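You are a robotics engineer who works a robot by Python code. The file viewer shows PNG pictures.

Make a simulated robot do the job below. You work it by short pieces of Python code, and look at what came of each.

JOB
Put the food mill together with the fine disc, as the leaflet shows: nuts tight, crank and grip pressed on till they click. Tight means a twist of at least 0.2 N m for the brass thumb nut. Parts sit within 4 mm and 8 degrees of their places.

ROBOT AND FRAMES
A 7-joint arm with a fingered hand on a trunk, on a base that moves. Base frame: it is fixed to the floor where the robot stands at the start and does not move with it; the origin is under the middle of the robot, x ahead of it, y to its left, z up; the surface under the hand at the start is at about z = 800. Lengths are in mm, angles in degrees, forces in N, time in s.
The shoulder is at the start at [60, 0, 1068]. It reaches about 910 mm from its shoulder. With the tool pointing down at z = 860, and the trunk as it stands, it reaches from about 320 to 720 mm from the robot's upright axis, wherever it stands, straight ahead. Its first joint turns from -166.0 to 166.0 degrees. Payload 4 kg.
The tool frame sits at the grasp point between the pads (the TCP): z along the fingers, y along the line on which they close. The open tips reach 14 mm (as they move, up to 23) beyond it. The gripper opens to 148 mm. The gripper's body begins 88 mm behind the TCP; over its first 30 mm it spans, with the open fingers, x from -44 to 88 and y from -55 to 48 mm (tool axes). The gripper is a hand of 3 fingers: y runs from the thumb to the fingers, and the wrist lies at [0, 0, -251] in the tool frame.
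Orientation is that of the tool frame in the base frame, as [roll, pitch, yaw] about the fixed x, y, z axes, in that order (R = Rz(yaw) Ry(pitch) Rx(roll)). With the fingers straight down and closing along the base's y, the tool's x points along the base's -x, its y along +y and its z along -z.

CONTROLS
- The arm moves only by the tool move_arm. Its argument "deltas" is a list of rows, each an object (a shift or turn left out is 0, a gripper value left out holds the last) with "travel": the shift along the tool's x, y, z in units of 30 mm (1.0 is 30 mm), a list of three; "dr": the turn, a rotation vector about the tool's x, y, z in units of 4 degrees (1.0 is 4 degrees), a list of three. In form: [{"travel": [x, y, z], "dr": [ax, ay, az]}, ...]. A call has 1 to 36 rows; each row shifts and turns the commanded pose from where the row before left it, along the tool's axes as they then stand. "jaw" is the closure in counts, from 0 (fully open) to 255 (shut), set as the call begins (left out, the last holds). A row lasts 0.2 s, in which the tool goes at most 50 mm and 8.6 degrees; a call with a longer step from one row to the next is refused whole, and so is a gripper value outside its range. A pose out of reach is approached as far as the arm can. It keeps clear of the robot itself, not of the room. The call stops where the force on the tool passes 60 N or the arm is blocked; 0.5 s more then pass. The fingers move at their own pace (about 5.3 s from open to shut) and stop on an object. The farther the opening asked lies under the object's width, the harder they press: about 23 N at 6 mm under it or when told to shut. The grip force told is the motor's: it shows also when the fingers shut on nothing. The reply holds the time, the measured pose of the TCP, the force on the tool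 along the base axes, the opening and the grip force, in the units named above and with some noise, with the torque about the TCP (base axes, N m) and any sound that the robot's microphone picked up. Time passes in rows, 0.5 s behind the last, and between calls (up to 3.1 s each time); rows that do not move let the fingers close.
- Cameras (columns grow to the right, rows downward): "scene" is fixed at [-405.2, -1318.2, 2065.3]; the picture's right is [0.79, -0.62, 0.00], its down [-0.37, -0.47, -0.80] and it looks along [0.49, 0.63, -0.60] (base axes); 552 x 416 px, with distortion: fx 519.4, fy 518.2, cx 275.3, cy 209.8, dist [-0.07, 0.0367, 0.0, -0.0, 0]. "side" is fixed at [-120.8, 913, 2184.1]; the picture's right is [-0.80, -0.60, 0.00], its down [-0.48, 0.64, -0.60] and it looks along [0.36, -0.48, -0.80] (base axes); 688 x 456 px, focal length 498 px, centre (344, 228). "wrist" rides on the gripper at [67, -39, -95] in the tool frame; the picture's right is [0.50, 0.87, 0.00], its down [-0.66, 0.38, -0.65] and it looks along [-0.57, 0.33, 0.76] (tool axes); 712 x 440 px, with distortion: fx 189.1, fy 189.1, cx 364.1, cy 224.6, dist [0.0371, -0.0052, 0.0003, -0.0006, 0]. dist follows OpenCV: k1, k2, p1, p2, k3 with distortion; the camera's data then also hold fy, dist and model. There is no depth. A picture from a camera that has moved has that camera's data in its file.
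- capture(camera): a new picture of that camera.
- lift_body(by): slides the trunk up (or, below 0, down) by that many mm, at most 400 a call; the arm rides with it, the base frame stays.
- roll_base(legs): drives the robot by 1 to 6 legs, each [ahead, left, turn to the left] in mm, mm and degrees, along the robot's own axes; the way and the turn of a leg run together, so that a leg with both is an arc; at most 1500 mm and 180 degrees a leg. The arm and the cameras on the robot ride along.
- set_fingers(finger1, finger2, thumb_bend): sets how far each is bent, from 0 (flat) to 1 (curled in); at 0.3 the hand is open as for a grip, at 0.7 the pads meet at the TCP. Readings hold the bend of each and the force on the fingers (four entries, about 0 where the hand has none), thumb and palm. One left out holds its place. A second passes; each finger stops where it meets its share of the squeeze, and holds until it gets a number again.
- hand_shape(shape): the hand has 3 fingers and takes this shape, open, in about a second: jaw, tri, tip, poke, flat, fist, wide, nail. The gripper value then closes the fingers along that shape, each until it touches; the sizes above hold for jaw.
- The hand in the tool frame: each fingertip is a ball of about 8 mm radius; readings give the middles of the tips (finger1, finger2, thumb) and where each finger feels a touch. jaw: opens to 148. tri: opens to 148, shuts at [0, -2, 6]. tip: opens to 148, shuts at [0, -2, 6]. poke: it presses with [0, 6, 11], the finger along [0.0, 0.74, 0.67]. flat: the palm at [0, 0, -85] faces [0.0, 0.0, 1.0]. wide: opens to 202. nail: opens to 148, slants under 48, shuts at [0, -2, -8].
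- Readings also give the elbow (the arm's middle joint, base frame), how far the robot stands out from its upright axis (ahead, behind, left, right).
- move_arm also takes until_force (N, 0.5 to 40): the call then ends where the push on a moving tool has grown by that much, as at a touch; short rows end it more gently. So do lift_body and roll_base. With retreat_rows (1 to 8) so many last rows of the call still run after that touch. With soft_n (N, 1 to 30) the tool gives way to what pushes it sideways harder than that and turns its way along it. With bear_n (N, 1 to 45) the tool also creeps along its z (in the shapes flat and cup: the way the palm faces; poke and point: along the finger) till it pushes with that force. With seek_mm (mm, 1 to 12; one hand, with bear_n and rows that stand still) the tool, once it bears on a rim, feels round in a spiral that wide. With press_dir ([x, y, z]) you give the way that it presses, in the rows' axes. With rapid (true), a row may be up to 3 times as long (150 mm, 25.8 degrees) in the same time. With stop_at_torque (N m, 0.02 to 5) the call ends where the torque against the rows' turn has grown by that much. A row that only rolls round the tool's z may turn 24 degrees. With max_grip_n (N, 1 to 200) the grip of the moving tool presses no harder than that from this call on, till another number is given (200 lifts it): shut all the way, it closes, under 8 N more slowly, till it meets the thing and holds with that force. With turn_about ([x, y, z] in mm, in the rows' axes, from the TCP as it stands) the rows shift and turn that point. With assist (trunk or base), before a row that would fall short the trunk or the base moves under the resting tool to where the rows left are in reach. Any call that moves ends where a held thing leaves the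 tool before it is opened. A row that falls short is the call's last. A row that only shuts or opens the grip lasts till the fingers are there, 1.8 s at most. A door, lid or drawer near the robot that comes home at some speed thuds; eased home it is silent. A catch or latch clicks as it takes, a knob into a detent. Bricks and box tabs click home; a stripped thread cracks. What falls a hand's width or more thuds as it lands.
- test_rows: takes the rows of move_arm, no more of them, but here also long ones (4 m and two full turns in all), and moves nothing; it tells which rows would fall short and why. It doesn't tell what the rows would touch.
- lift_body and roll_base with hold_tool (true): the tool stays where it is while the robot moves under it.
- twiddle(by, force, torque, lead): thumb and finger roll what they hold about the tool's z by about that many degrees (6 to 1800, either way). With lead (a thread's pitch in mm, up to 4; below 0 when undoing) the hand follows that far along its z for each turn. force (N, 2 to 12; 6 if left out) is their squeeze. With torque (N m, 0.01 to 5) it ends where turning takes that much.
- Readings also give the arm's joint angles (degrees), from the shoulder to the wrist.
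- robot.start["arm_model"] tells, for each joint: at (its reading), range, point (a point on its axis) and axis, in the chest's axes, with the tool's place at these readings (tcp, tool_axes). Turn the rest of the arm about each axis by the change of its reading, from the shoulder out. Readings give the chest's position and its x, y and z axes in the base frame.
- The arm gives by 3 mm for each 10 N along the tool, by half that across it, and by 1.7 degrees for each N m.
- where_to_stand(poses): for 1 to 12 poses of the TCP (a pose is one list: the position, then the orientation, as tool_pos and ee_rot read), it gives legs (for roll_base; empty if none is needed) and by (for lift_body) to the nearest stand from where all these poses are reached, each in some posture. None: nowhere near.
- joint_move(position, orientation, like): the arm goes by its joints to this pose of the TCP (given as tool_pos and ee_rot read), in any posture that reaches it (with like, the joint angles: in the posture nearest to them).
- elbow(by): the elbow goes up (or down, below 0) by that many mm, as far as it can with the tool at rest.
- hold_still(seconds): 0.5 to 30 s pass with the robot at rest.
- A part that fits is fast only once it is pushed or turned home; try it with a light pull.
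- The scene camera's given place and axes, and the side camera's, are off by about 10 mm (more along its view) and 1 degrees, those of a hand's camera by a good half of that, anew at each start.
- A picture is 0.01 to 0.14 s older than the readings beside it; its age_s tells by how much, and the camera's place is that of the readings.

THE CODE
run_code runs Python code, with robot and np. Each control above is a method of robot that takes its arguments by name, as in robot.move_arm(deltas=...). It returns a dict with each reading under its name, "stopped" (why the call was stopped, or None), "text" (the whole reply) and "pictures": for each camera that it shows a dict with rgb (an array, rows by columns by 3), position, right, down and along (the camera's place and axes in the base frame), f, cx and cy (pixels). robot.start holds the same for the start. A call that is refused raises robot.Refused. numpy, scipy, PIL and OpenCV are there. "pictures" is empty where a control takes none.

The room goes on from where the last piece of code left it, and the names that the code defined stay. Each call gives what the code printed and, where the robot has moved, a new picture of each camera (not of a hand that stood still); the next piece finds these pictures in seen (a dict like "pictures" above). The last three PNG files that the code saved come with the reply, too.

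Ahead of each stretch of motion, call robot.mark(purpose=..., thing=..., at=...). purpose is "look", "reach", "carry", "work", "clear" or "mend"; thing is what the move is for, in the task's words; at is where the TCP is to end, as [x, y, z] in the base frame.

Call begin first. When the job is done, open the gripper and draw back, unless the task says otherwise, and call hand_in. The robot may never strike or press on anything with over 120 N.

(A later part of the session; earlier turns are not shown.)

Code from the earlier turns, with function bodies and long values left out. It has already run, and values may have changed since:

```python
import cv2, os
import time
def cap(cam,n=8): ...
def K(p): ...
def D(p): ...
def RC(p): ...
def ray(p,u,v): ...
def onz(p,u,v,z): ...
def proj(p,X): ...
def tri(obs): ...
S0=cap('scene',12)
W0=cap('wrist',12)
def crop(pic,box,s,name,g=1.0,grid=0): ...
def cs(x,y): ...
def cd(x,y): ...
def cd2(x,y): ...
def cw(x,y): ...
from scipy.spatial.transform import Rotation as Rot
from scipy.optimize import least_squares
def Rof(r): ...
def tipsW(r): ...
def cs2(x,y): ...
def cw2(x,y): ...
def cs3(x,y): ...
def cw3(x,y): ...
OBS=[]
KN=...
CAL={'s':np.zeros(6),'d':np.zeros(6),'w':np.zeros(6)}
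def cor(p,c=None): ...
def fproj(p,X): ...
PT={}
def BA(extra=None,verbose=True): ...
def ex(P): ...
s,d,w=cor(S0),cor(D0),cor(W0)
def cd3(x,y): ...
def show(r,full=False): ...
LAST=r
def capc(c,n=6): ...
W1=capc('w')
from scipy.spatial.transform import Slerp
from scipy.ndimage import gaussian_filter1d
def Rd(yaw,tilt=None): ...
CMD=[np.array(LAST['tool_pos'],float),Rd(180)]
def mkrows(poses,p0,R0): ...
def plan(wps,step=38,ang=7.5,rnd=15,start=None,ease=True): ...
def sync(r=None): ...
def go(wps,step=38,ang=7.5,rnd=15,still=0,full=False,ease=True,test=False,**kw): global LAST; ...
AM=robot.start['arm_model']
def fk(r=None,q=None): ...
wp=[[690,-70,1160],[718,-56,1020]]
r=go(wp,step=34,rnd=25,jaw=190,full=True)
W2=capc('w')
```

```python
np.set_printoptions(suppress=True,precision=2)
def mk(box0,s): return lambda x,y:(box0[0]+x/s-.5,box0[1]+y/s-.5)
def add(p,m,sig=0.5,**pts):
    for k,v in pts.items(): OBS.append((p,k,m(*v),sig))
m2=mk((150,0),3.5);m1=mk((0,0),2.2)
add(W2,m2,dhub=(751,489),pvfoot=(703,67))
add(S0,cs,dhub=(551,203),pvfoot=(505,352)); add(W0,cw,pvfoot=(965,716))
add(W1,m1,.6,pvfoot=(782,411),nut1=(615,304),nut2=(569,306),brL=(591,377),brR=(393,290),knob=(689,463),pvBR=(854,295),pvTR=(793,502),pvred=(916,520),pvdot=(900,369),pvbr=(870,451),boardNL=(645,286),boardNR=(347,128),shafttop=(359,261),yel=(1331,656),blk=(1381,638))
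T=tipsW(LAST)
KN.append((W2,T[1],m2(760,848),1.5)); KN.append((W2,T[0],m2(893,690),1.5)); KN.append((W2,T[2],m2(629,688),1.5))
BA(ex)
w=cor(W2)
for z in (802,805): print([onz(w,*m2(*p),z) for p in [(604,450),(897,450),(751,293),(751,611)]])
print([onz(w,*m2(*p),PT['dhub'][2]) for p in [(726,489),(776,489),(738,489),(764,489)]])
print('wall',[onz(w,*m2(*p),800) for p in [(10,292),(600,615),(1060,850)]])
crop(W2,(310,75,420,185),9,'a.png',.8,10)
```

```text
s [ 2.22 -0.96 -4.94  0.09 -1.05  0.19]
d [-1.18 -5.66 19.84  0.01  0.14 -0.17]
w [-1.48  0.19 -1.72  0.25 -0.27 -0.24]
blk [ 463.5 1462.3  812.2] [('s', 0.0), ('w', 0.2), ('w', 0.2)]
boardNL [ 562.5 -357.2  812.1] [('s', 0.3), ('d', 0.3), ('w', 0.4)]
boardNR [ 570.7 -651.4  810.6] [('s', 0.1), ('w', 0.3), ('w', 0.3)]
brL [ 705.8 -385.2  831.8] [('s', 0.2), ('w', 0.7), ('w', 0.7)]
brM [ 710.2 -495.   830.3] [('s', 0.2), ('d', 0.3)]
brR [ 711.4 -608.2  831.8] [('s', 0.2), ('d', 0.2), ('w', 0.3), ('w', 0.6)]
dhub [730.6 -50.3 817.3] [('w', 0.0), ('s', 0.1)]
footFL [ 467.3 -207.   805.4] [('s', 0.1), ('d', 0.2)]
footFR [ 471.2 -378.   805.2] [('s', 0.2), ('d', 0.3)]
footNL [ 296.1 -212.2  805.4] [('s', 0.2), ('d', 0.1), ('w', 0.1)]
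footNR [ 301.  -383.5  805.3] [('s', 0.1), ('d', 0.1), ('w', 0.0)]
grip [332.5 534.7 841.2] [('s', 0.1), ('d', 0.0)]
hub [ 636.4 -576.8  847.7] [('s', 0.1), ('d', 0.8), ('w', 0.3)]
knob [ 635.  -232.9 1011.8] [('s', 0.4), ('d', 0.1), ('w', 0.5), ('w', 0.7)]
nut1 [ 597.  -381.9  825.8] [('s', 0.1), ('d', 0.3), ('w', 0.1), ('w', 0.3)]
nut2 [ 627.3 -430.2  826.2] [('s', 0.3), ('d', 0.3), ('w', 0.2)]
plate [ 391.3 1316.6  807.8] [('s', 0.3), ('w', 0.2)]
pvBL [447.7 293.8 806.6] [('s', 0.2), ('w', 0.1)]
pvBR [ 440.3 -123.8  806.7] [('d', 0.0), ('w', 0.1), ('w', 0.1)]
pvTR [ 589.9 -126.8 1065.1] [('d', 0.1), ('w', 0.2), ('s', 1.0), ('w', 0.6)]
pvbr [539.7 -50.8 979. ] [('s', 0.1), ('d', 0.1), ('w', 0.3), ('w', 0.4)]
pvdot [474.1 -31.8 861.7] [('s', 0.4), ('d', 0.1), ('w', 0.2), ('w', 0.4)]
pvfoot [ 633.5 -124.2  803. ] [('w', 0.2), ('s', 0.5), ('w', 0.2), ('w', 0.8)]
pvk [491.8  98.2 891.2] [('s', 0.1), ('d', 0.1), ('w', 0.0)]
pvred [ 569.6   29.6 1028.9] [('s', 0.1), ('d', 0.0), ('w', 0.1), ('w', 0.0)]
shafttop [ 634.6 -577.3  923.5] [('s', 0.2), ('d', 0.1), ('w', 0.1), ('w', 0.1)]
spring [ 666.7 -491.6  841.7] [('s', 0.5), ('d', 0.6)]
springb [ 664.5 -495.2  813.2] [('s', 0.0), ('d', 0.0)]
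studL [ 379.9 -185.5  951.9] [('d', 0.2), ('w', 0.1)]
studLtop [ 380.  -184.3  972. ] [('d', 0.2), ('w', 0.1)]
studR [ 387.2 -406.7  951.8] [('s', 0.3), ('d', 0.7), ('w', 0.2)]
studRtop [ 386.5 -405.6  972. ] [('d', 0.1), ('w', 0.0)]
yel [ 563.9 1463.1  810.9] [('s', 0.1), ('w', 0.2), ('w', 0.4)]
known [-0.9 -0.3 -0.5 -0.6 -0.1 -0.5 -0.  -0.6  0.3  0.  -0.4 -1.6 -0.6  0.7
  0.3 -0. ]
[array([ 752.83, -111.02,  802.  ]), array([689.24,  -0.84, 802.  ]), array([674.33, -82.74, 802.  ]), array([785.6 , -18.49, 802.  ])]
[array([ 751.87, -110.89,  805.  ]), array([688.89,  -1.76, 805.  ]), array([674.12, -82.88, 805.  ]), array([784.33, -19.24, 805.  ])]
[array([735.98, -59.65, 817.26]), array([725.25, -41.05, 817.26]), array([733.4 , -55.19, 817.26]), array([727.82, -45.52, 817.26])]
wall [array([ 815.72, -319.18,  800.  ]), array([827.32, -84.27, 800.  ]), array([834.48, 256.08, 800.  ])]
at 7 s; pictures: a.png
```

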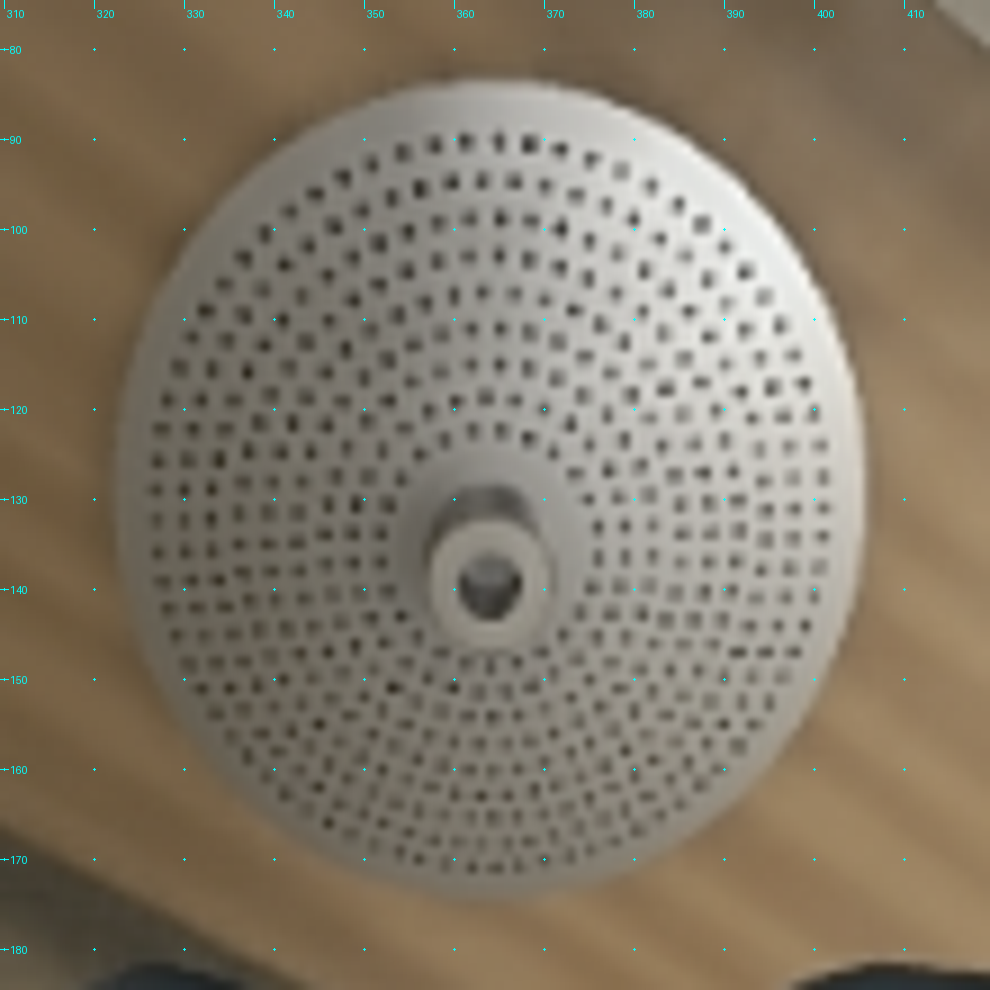

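```python
def segd(a,b,c,e):
    t=np.linspace(0,1,60)[:,None];A=a+(b-a)*t;B=np.array(c)+(np.array(e)-c)*t
    return np.linalg.norm(A[:,None]-B[None],axis=2).min()
r=go([[729.5,-50.5,870]],step=26,full=True)
F=fk(); print('forearm axis to leaflet top',segd(F[4],F[5],np.array([590,-127,1066]),[598,294,1066]))
W3=capc('w');S3=capc('s')
crop(W3,(260,70,470,280),5,'a.png',.8,10)
crop(S3,(200,80,350,260),6,'b.png',.8,10)
print(proj(cor(W3),PT['dhub']))
```

```text
stopped=None; clock=8.7; tool_pos=[729.5, -51.2, 870.1]; ee_rot=[-179.9, 0.1, 180.0]; ft_force=[-0.6, -0.1, 0.0]; ft_torque=[0.03, -0.05, -0.01]; opening=36.9; grasp_force=0.0; finger forces=[0.1, 0.0, 0.0, 0.0, 0.0, 0.0]; fingertips=[[22.5, 13.8, 5.2], [-22.8, 12.7, 6.4], [0.1, -27.4, 5.6]]; joint angles=[-12.1, 60.2, -30.2, 73.6, 32.3, 54.7, -114.1]; elbow=[464.9, 45.9, 1281.4]; robot x, y, heading=[100.7, -0.4, 0.2]; chest position=[100.8, 0.7, 1142.9]; trunk travel left (down, up)=[-578.0, 12.0]; bend=[0.6, 0.6, 0.6]
  extra joints allow a turn about the tool's z of [300.0, -100.0]
forearm axis to leaflet top 128.16163317061668
[366.89 181.05]
at 9 s; pictures: scene, wrist, side, a.png, b.png
```

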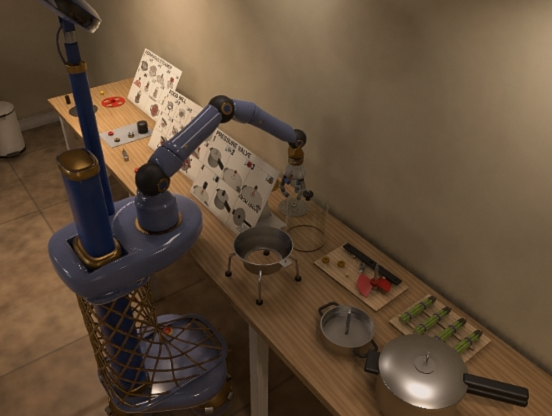

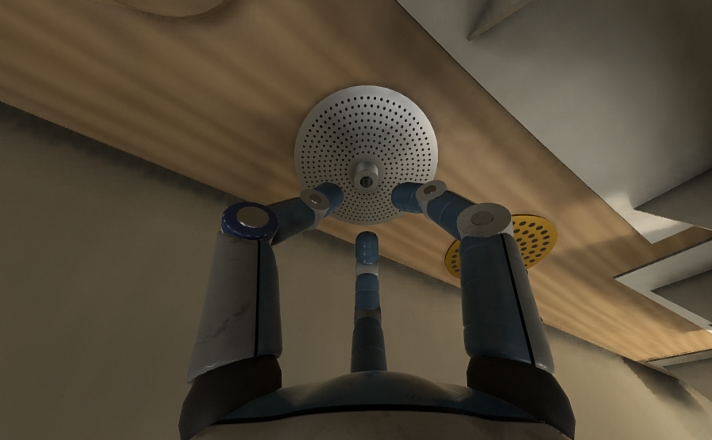

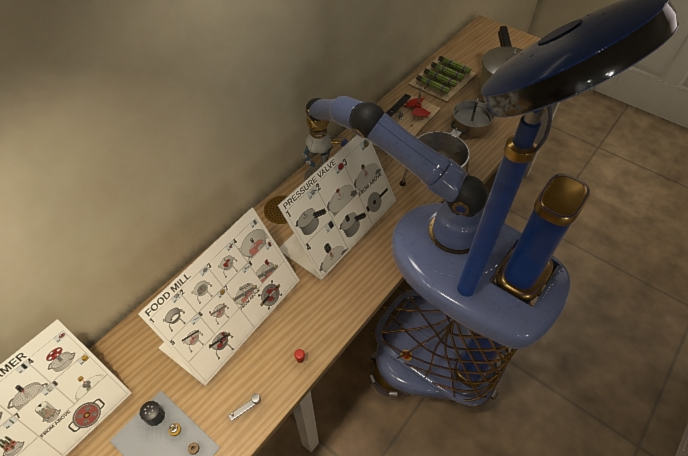

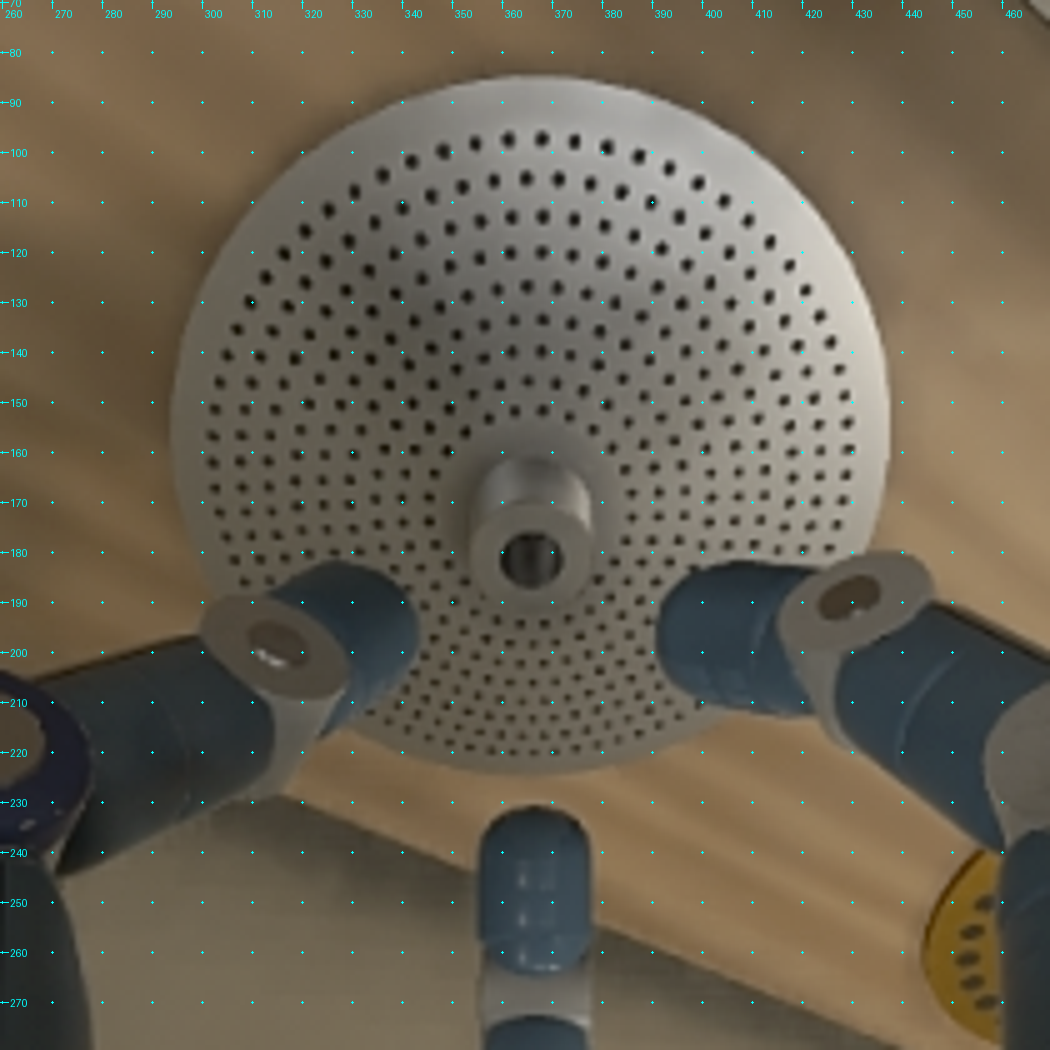

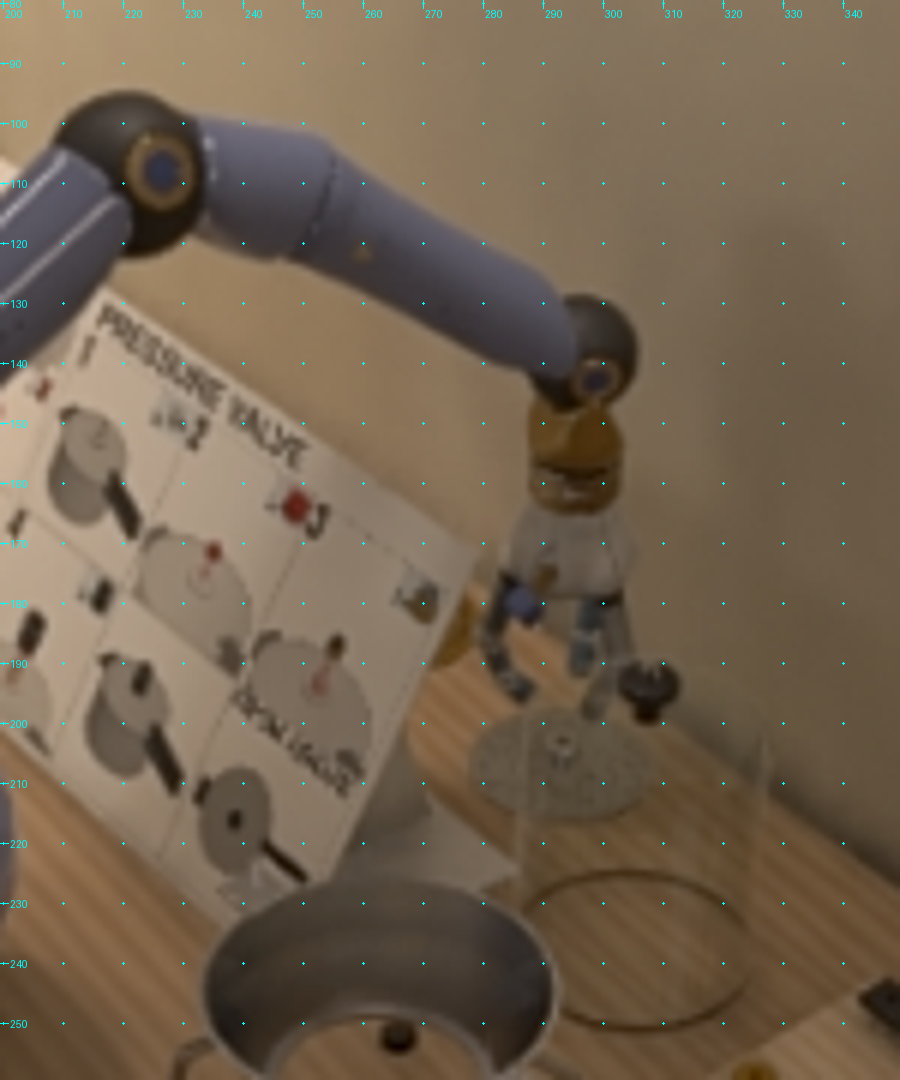

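```python
from scipy.ndimage import map_coordinates
from PIL import ImageDraw
m3=mk((260,70),5); add(W3,m3,dhub=(531,559)); BA(ex,False); print(CAL['w'],PT['dhub'])
def circ(c,r,th): return np.array(c)+r*np.stack([np.cos(th),np.sin(th),0*th],1)
def edges(p,c,r,win=3,th=None,sign=0,ch=None):
    th=np.linspace(0,2*np.pi,72,endpoint=False) if th is None else np.radians(th)
    q=cor(p);a=proj(q,circ(c,r,th));t=proj(q,circ(c,r,th+.01))-a;o=proj(q,circ(c,r+.1,th))-a
    n=np.stack([t[:,1],-t[:,0]],1);n/=np.linalg.norm(n,axis=1)[:,None];n*=np.sign((n*o).sum(1))[:,None]
    g=p['f32'].mean(2) if ch is None else p['f32']@np.array(ch,float); ss=np.arange(-win,win+.01,.1);out=[]
    for ai,ni in zip(a,n):
        if not(4<ai[0]<g.shape[1]-5 and 4<ai[1]<g.shape[0]-5): continue
        xy=ai+ss[:,None]*ni;v=gaussian_filter1d(map_coordinates(g,[xy[:,1],xy[:,0]],order=1),5,order=1,mode='nearest')*10
        v=np.abs(v) if sign==0 else v*sign; i=v.argmax()
        if 3<i<len(ss)-4 and v[i]>3: out.append(xy[i])
    return np.array(out)
def fitc(sets,c,r,fixz=False,fixr=False):
    rays=[ray(cor(p),*uv) for p,E in sets for uv in E];o=np.array([a for a,b in rays]);dd=np.array([b for a,b in rays])
    def f(x):
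        z=c[2] if fixz else x[2];rr=r if fixr else x[3]
        X=o+dd*((z-o[:,2])/dd[:,2])[:,None]; return np.hypot(X[:,0]-x[0],X[:,1]-x[1])-rr
    s=least_squares(f,[*c,r],loss='cauchy',f_scale=.3); return s.x, float(np.median(abs(s.fun))),len(rays)
c=[730,-50.5,803]
E=[(p,edges(p,c,64.2,sign=-1,ch=[-.5,0,1.2])) for p in (W2,W3)]
print(fitc(E,c,64.2))
w=cor(W3)
print([onz(w,*m3(*p),PT['dhub'][2]) for p in [(471,559),(592,559),(501,559),(562,559)]])
for z in (800,802,804,806): print(z,np.linalg.norm(onz(w,*m3(532,456),z)[:2]-PT['dhub'][:2]))
# bowl
for nm,c,r,sg in [('rim out',[383.5,-296,950],95,-1),('hole',[383.5,-296,885],57,1)]:
    pass
w0,w1=cor(W0),cor(W1)
for z in (945,950,955): print(z,[np.linalg.norm(onz(w0,*cw(*p),z)[:2]-[383.5,-296]).round(1) for p in [(770,113),(588,320),(1052,410),(860,599)]])
for z in (870,880,890): print(z,[np.linalg.norm(onz(w0,*cw(*p),z)[:2]-[383.5,-296]).round(1) for p in [(835,228),(746,335),(972,370),(875,470),(825,208),(725,330),(986,372),(875,488)]])
```

```text
[-1.36  0.1  -1.7   0.29 -0.22 -0.19] [730.99 -51.11 817.77]
(array([731.2 , -50.44, 799.04,  65.01]), 0.2879103623601367, 132)
[array([736.27, -60.33, 817.77]), array([725.85, -42.07, 817.77]), array([733.68, -55.81, 817.77]), array([728.43, -46.61, 817.77])]
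800 10.877209641888223
802 11.704308318964353
804 12.531518631033459
806 13.358819839988577
945 [np.float64(98.6), np.float64(101.2), np.float64(100.6), np.float64(103.9)]
950 [np.float64(98.8), np.float64(99.0), np.float64(100.5), np.float64(100.8)]
955 [np.float64(98.9), np.float64(96.8), np.float64(100.5), np.float64(97.8)]
870 [np.float64(54.5), np.float64(59.6), np.float64(57.7), np.float64(62.1), np.float64(62.5), np.float64(69.9), np.float64(65.2), np.float64(73.0)]
880 [np.float64(55.8), np.float64(56.4), np.float64(58.4), np.float64(58.0), np.float64(63.4), np.float64(66.5), np.float64(65.7), np.float64(68.6)]
890 [np.float64(57.1), np.float64(53.3), np.float64(59.2), np.float64(54.1), np.float64(64.4), np.float64(63.2), np.float64(66.4), np.float64(64.3)]
at 9 s; pictures: none, as the robot has not moved
```

```python
r=go([[731,-50.2,817.5]],step=14,until_force=4)
r=go([],still=5,jaw=255,max_grip_n=20,full=True)
W4=capc('w');crop(W4,(260,70,470,280),5,'a.png',.8,10)
```

```text
stopped=None; clock=11.1; tool_pos=[731.6, -51.5, 817.9]; ee_rot=[-180.0, 0.2, 180.0]; ft_force=[0.4, -0.4, 3.7]; ft_torque=[0.04, 0.0, 0.0]; opening=37.0; grasp_force=0.0; finger forces=[1.7, 1.1, 0.1, 0.0, 0.0, 0.0]
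  extra touch [[22.5, 13.1, 14.9], [-22.0, 12.5, 14.7], None]
  extra joints allow a turn about the tool's z of [300.0, -100.0]
stopped=None; clock=13.5; tool_pos=[732.0, -51.4, 818.3]; ee_rot=[-180.0, 0.3, 180.0]; ft_force=[0.6, 1.1, 3.4]; ft_torque=[0.01, -0.06, 0.01]; opening=0.0; grasp_force=2.8; finger forces=[0.0, 0.1, 0.0, 0.1, 0.0, 0.0]; fingertips=[[6.7, 5.2, 6.0], [-8.1, 4.2, 6.0], [-0.3, -6.0, 6.8]]; joint angles=[-11.2, 66.1, -28.9, 71.6, 34.8, 50.7, -115.1]; elbow=[476.1, 43.6, 1250.7]; robot x, y, heading=[100.7, -0.4, 0.2]; chest position=[101.1, 0.4, 1141.7]; trunk travel left (down, up)=[-578.0, 12.0]; bend=[0.7, 0.7, 0.7]
  extra mean force [0.2, 0.31, 2.82]
  extra joints allow a turn about the tool's z of [300.0, -100.0]
at 14 s; pictures: scene, wrist, side, a.png
```

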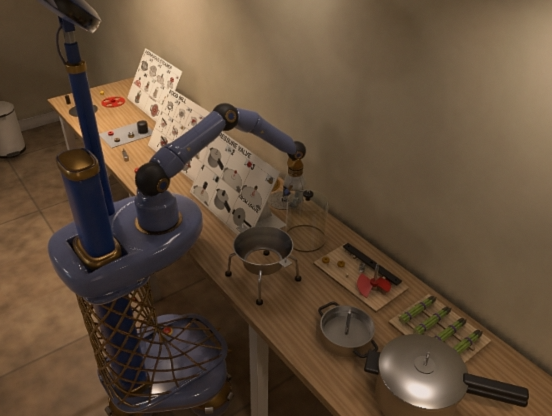

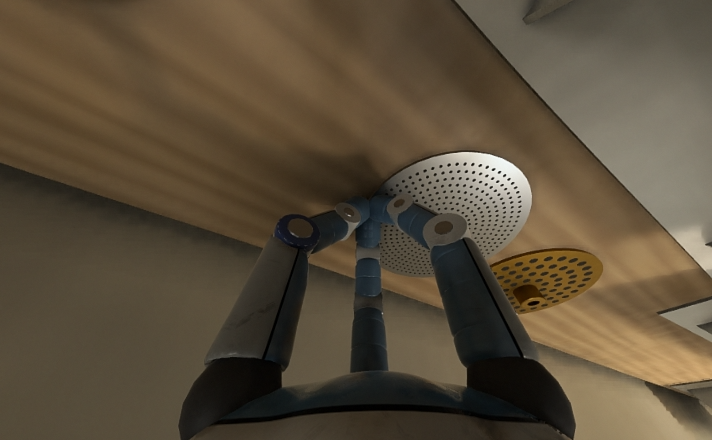

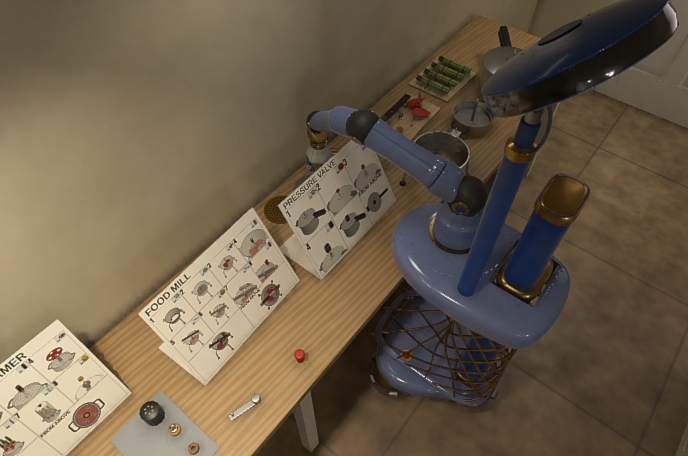

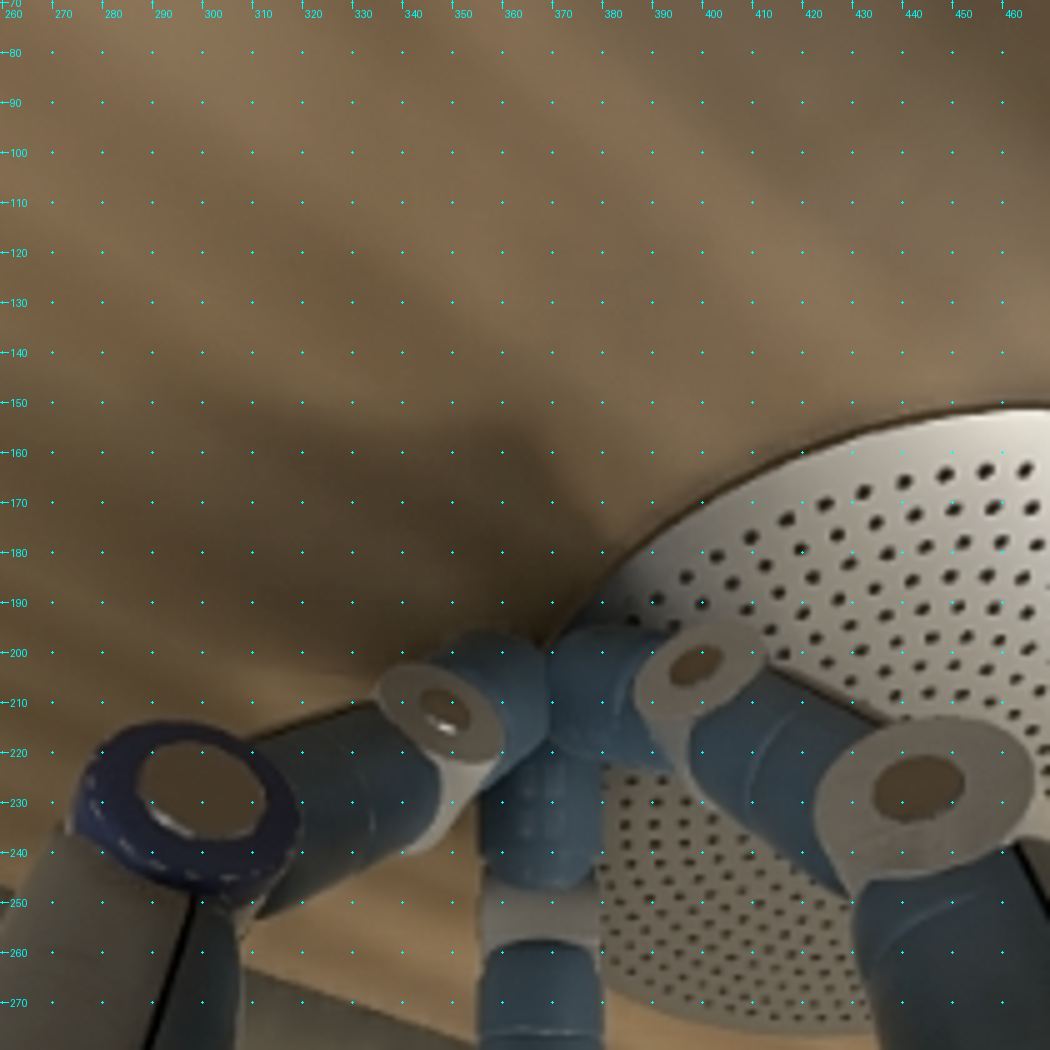

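```python
for i in range(4):
    p=robot.capture(camera='wrist')['pictures']['wrist']; print(p['position'],p['along'].tolist())
CIR=[];CP={}
def vproj_ray(p,E):
    return cv2.undistortPointsIter(np.array(E,float)[:,None],K(p),D(p),None,None,(3,100,1e-9))[:,0]
def addc(p,name,E,c,r):
    CIR.append((p,name,np.c_[vproj_ray(p,E),np.ones(len(E))])); CP.setdefault(name,np.array([*c,r],float))
def BA(extra=None,verbose=True):
    names=sorted({o[1] for o in OBS}); cn=sorted({c[1] for c in CIR})
    wp_=[];[wp_.append(o[0]) for o in OBS+CIR if o[0]['cam']=='w' and not any(o[0] is q for q in wp_)]
    def init(n):
        if n in PT: return PT[n]
        return tri([(cor(p),*uv) for p,k,uv,s in OBS if k==n])[0]
    x0=[CAL[c] for c in 'sdw']+[init(n) for n in names]+[CP[n] for n in cn]+[np.zeros(6*len(wp_))]
    a=18+3*len(names);b=a+4*len(cn)
    def f(x):
        C={c:x[6*i:6*i+6] for i,c in enumerate('sdw')}; Pp={n:x[18+3*i:21+3*i] for i,n in enumerate(names)}
        Pp.update({n:x[a+4*i:a+4*i+4] for i,n in enumerate(cn)})
        dl={id(p):x[b+6*i:b+6*i+6] for i,p in enumerate(wp_)}
        ca={}
        def g(p):
            if id(p) not in ca: ca[id(p)]=cor(p,C[p['cam']]+dl.get(id(p),0))
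            return ca[id(p)]
        r=[(fproj(g(p),Pp[k])-uv)/s for p,k,uv,s in OBS]+[(fproj(cor(p,C[p['cam']]),X)-uv)/s for p,X,uv,s in KN]
        for p,n,E in CIR:
            q=g(p);dd=E@RC(q);o=q['position'];c=Pp[n];t=(c[2]-o[2])/dd[:,2];X=o+dd*t[:,None]
            r.append((np.hypot(X[:,0]-c[0],X[:,1]-c[1])-c[3])*p['f']/t/(.3*max(1,(len(E)/10)**.5)))
        r+=[C['s']/[7,7,14,.7,.7,.7],C['d']/[7,7,14,.7,.7,.7],C['w']/[4,4,7,.4,.4,.4],x[b:]/np.tile([.3,.3,.3,.06,.06,.06],len(wp_))]
        if extra: r.append(np.array(extra(Pp)))
        return np.concatenate(r)
    s=least_squares(f,np.concatenate(x0),loss='soft_l1',f_scale=1.5,x_scale='jac',max_nfev=25); x=s.x
    for i,c in enumerate('sdw'): CAL[c]=x[6*i:6*i+6]
    for i,n in enumerate(names): PT[n]=x[18+3*i:21+3*i]
    for i,n in enumerate(cn): CP[n]=x[a+4*i:a+4*i+4]
    r=f(x)
    for c in CAL: print(c,CAL[c].round(2))
    if verbose:
        for n in names:
            if verbose is True or n in verbose: print(n,PT[n].round(1),[ (o[0]['cam'],round(float(np.hypot(*r[2*i:2*i+2])*o[3]),1)) for i,o in enumerate(OBS) if o[1]==n])
    print(CP)
for p,e in E: addc(p,'disc0',e,[731,-50.5,803],64)
c=[383.5,-296,951]
for p in (W0,W1):
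    e=edges(p,c,100,win=2.5,sign=-1,th=np.r_[-75:75:6,105:255:6]); addc(p,'rim',e,c,100)
    e=edges(p,[383.5,-296,883],57,win=2,sign=1); addc(p,'hole',e,[383.5,-296,883],57)
def ex2(P): return ex(P)+[(P['disc0'][2]-803)/.4,*((P['rim'][:2]-P['hole'][:2])/.2),*((P['rim'][:2]-(P['studL'][:2]+P['studR'][:2])/2)/.2),*((P['disc0'][:2]-P['dhub'][:2])/.2),*((P['studL'][:2]-P['studLtop'][:2])/.2),*((P['studR'][:2]-P['studRtop'][:2])/.2)]
t=time.time();BA(ex2,['dhub','studL','studR','studLtop','pvfoot','boardNL','nut1','brL','shafttop']);print(time.time()-t)
w=cor(W4)
pts=[(460,151),(530,197),(500,253),(420,276),(400,169.5),(380,187)]
x,_,_=fitc([(W4,pts)],[731,5,803],64,fixz=True);print(x)
e=edges(W4,x[:3],x[3],win=3,sign=-1,ch=[-.5,0,1.2]);print(fitc([(W4,e)],x[:3],x[3],fixz=True))
print('brass',onz(w,534,302,821),fitc([(W4,[(560,250),(603,270),(570,301),(535,312),(510,257)])],[745,158,803],64,fixz=True),fitc([(W3,[(528,214),(557,233),(540,260),(444,263),(450,248)])],[745,158,803],64,fixz=True))
```

```text
[664.5 -89.6 913. ] [0.5689, 0.3272, -0.7544]
[664.5 -89.6 913. ] [0.5689, 0.3272, -0.7544]
[664.5 -89.6 913. ] [0.5689, 0.3272, -0.7544]
[664.5 -89.6 913. ] [0.5689, 0.3272, -0.7544]
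s [ 1.16 -1.8  -4.15  0.11 -1.08  0.29]
d [-2.44 -3.15 22.03 -0.1   0.05 -0.1 ]
w [-1.45  0.64 -3.28  0.18 -0.25 -0.15]
boardNL [ 561.6 -357.9  813.8] [('s', 0.3), ('d', 0.3), ('w', 0.4)]
brL [ 704.4 -385.8  834. ] [('s', 0.2), ('w', 0.7), ('w', 0.6)]
dhub [729.6 -51.8 820.6] [('w', 0.1), ('s', 0.4), ('w', 0.3)]
nut1 [ 596.  -382.7  827.7] [('s', 0.1), ('d', 0.3), ('w', 0.1), ('w', 0.4)]
pvfoot [ 632.8 -125.4  804.2] [('w', 0.1), ('s', 0.5), ('w', 0.2), ('w', 0.6)]
shafttop [ 633.7 -577.7  925.6] [('s', 0.2), ('d', 0.2), ('w', 0.2), ('w', 0.1)]
studL [ 379.5 -185.2  953.3] [('d', 0.3), ('w', 0.6)]
studLtop [ 379.5 -185.2  972.4] [('d', 0.3), ('w', 0.1)]
studR [ 386.6 -407.2  953.4] [('s', 0.3), ('d', 0.6), ('w', 0.3)]
{'disc0': array([729.53, -51.81, 802.93,  64.32]), 'rim': array([ 383.11, -296.09,  954.36,   99.08]), 'hole': array([ 383.13, -296.12,  885.01,   57.31])}
3.096377372741699
[725.38  12.67 803.    64.12]
(array([725.98,  13.96, 804.56,  64.76]), 0.12290037359165495, 56)
brass [739.7  149.04 821.  ] (array([742.15, 160.77, 802.97,  66.12]), 0.05690532383117386, 5) (array([743.81, 154.42, 801.78,  65.15]), 0.11481463519118051, 5)
at 14 s; pictures: none, as the robot has not moved
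```

```python
CMD[0]=CMD[0]+[0.5,-0.9,0]
robot.mark(purpose='mend',thing='fine disc',at=[725.5,13,819.5])
r=go([[731.5,-50,850],[725.5,13,846]],step=16,rnd=8,jaw=206,full=True)
W5=capc('w');crop(W5,(260,70,470,280),5,'a.png',.8,10)
e=edges(W5,[725.5,13,803],64.3,win=4,sign=-1,ch=[-.5,0,1.2]);print(fitc([(W5,e)],[725.5,13,803],64.3,fixz=True)); print(proj(cor(W5),[725.5,13,820.6]))
```

```text
stopped=None; clock=15.5; tool_pos=[727.3, 12.7, 846.6]; ee_rot=[-179.9, 0.2, 180.0]; ft_force=[-0.3, 0.2, 0.3]; ft_torque=[-0.02, 0.03, 0.02]; opening=28.1; grasp_force=0.1; finger forces=[0.1, 0.0, 0.0, 0.0, 0.0, 0.0]; fingertips=[[18.4, 11.2, 5.3], [-19.3, 10.9, 6.1], [0.9, -22.6, 6.1]]; joint angles=[-18.9, 62.1, -30.1, 75.0, 34.2, 51.8, -109.0]; elbow=[462.9, 83.5, 1273.7]; robot x, y, heading=[100.7, -0.4, 0.2]; chest position=[101.2, 0.4, 1141.9]; trunk travel left (down, up)=[-578.0, 12.0]; bend=[0.62, 0.62, 0.62]
  extra joints allow a turn about the tool's z of [290.0, -110.0]
(array([725.16,  11.59, 802.87,  64.25]), 0.1383006465112402, 56)
[367.51 197.16]
at 16 s; pictures: scene, wrist, side, a.png
```

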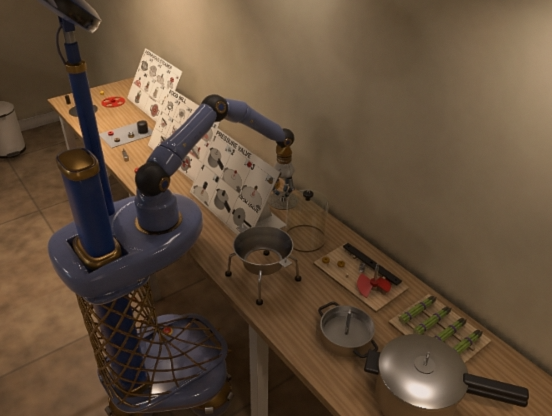

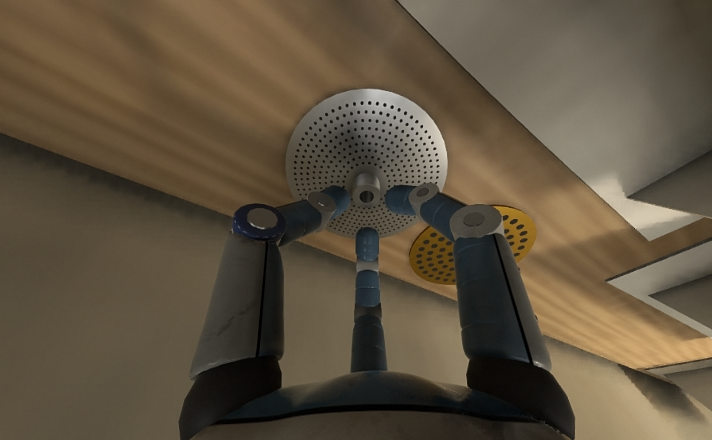

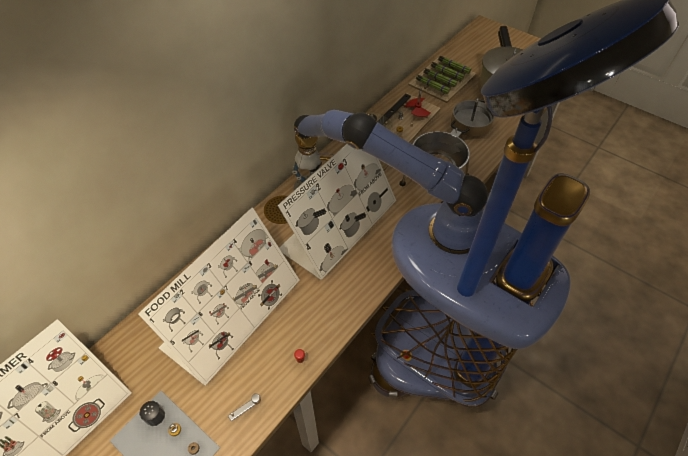

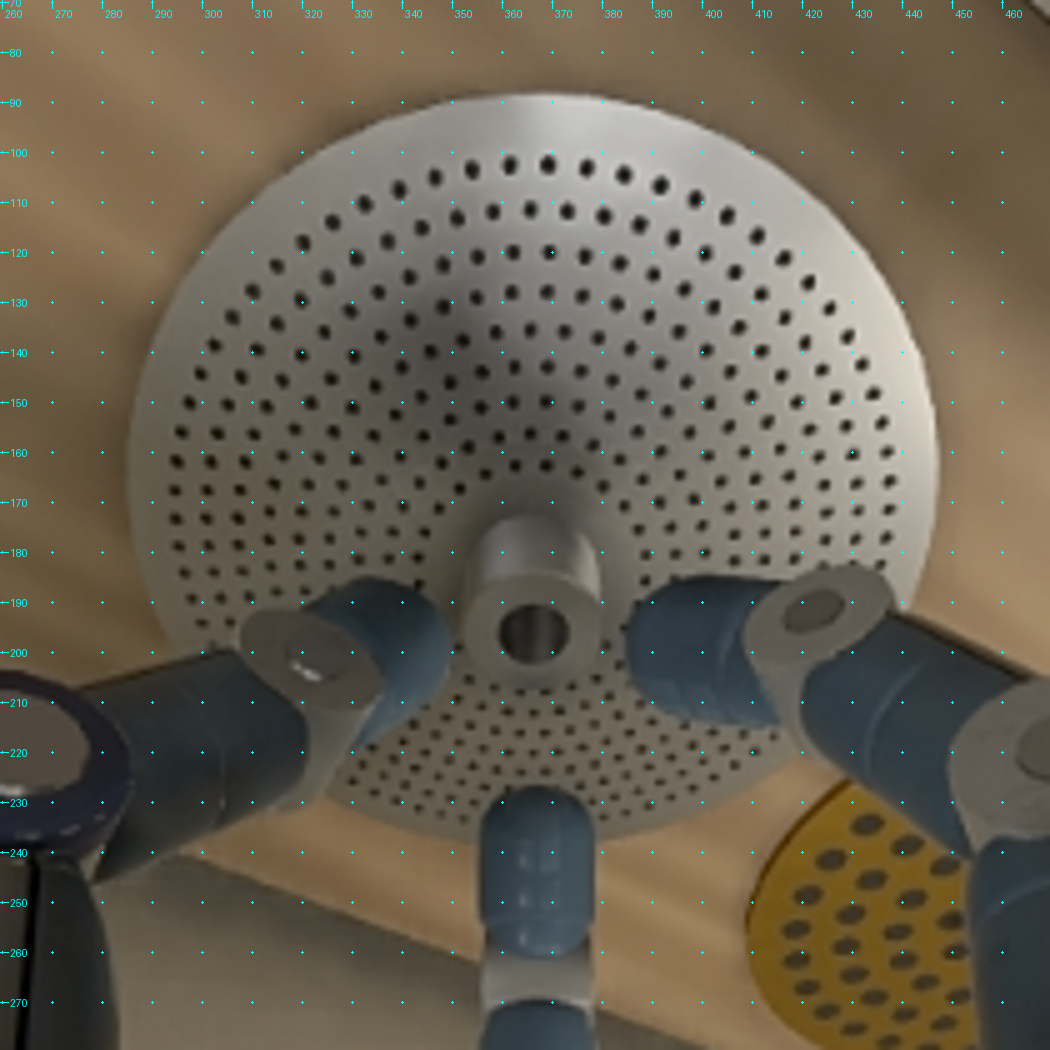

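```python
sync()
r=go([([725.1,11.7,820.3],Rd(180))],step=10,until_force=3)
if max(r['finger forces'])<0.5:
    r=go([],still=6,jaw=232,max_grip_n=7,full=True)
W4=capc('w',3);crop(W4,(260,70,470,280),5,'a.png',.8,10)
```

```text
stopped=None; clock=17.1; tool_pos=[725.9, 12.4, 820.4]; ee_rot=[-179.9, 0.1, 179.9]; ft_force=[0.2, 0.7, -0.3]; ft_torque=[0.01, 0.01, 0.01]; opening=28.1; grasp_force=0.1; finger forces=[0.0, 0.0, 0.1, 0.1, 0.0, 0.1]
  extra joints allow a turn about the tool's z of [290.0, -110.0]
stopped=None; clock=18.9; tool_pos=[726.0, 12.6, 820.5]; ee_rot=[-179.9, 0.2, 180.0]; ft_force=[-1.0, 0.1, 0.4]; ft_torque=[0.0, 0.01, -0.03]; opening=19.4; grasp_force=4.9; finger forces=[2.7, 4.0, 0.0, 0.0, 3.6, 0.1]; fingertips=[[15.0, 7.6, 5.8], [-13.5, 9.3, 5.4], [-0.4, -16.8, 5.3]]; joint angles=[-18.1, 64.5, -28.6, 74.9, 34.8, 49.2, -109.5]; elbow=[469.9, 83.9, 1259.2]; robot x, y, heading=[100.7, -0.4, 0.2]; chest position=[101.3, 0.4, 1141.9]; trunk travel left (down, up)=[-578.0, 12.0]; bend=[0.66, 0.66, 0.65]
  extra mean force [0.05, -0.27, -0.05]
  extra touch [[8.8, 5.8, 5.1], [-9.2, 6.3, 6.0], [-0.8, -11.1, 4.8]]
  extra joints allow a turn about the tool's z of [290.0, -110.0]
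at 19 s; pictures: scene, wrist, side, a.png
```

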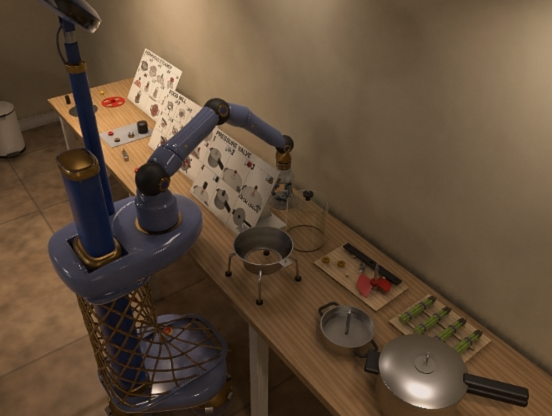

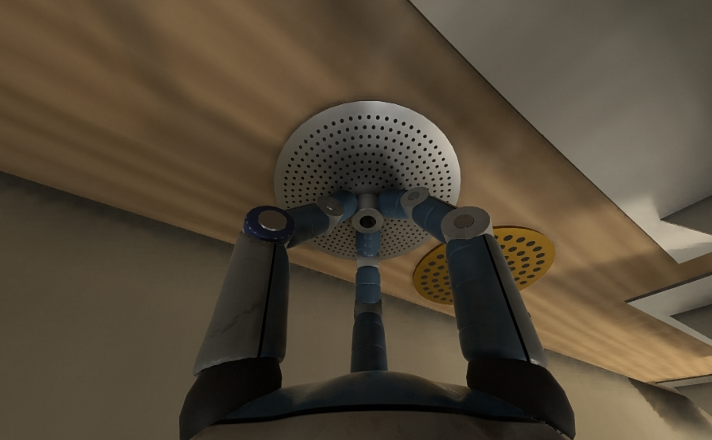

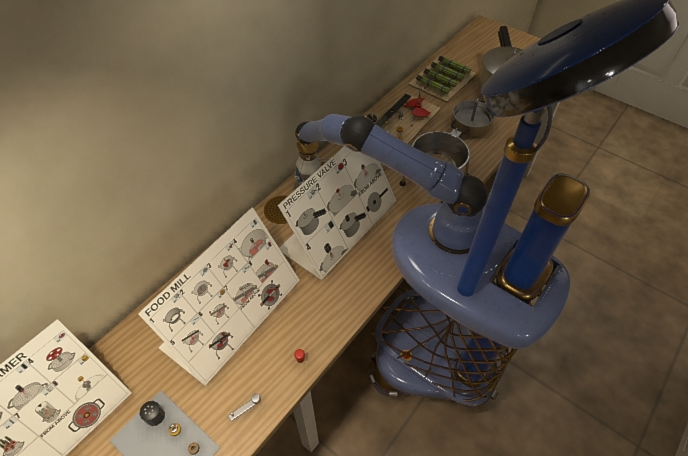

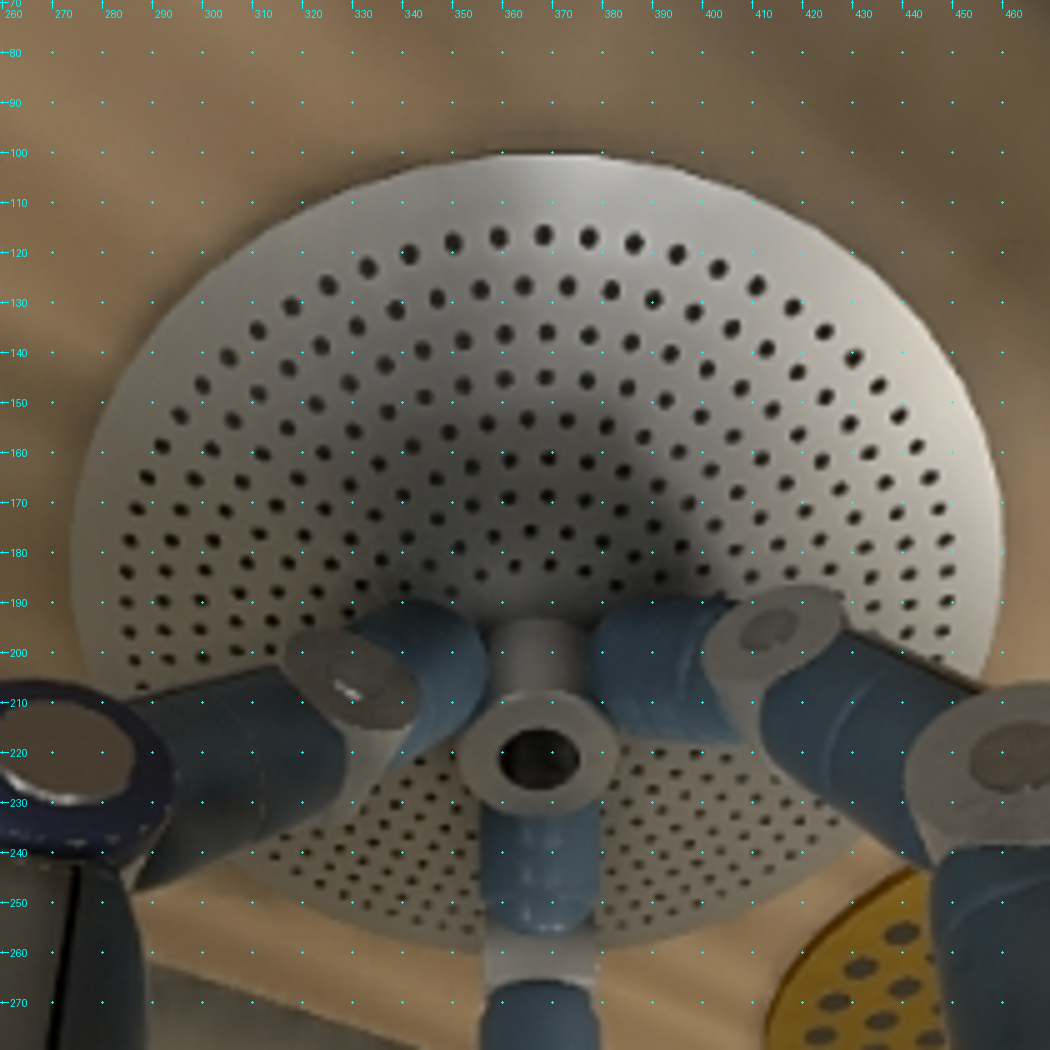

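```python
robot.mark(purpose='carry',thing='fine disc',at=[383,-296,906])
r=go([],still=2,jaw=255,max_grip_n=14)
sync()
r=go([([725,11,850],Rd(180))],step=10)
if r['opening']>15 and not r['stopped']:
    r=go([[718,0,1140],[560,-150,1150],[400,-282,1130],[383,-296,1030]],step=32,rnd=22,full=True)
W6=capc('w');crop(W6,(180,0,560,290),3.6,'a.png',.8,20)
```

```text
stopped=None; clock=19.6; tool_pos=[726.0, 12.6, 820.6]; ee_rot=[-179.9, 0.2, 180.0]; ft_force=[-0.6, -0.6, -1.1]; ft_torque=[0.0, -0.02, -0.01]; opening=19.7; grasp_force=10.1; finger forces=[6.4, 8.1, 0.0, 0.0, 7.0, 0.0]
  extra mean force [0.11, 0.13, 0.22]
  extra touch [[8.4, 5.8, 4.3], [-9.7, 5.9, 5.5], [-0.8, -11.3, 4.3]]
  extra joints allow a turn about the tool's z of [290.0, -110.0]
stopped=None; clock=20.9; tool_pos=[724.1, 11.0, 848.3]; ee_rot=[179.8, -0.2, 180.0]; ft_force=[-0.3, 0.6, 0.2]; ft_torque=[-0.04, 0.03, 0.01]; opening=20.2; grasp_force=14.0; finger forces=[10.0, 12.6, 0.1, 0.1, 11.6, 0.1]
  extra touch [[7.9, 5.7, 4.3], [-8.7, 6.6, 4.9], [-0.6, -10.9, 5.4]]
  extra joints allow a turn about the tool's z of [300.0, -110.0]
stopped=None; clock=26.9; tool_pos=[381.0, -296.2, 1030.0]; ee_rot=[179.7, -0.3, 180.0]; ft_force=[0.6, 0.6, -1.0]; ft_torque=[0.03, 0.04, 0.0]; opening=20.6; grasp_force=13.9; finger forces=[11.3, 14.1, 0.0, 0.1, 11.3, 0.0]; fingertips=[[13.0, 7.6, 4.4], [-14.3, 8.4, 5.1], [-0.2, -15.2, 4.9]]; joint angles=[6.6, 17.9, -53.4, 119.4, 18.2, 51.6, -160.4]; elbow=[282.1, -38.9, 1456.7]; robot x, y, heading=[100.7, -0.4, 0.2]; chest position=[101.3, 0.3, 1142.0]; trunk travel left (down, up)=[-578.0, 12.0]; bend=[0.67, 0.66, 0.65]
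  extra touch [[8.4, 6.2, 3.1], [-9.6, 6.1, 5.1], [-1.6, -10.0, 4.9]]
  extra joints allow a turn about the tool's z of [360.0, -20.0]
at 27 s; pictures: scene, wrist, side, a.png
```

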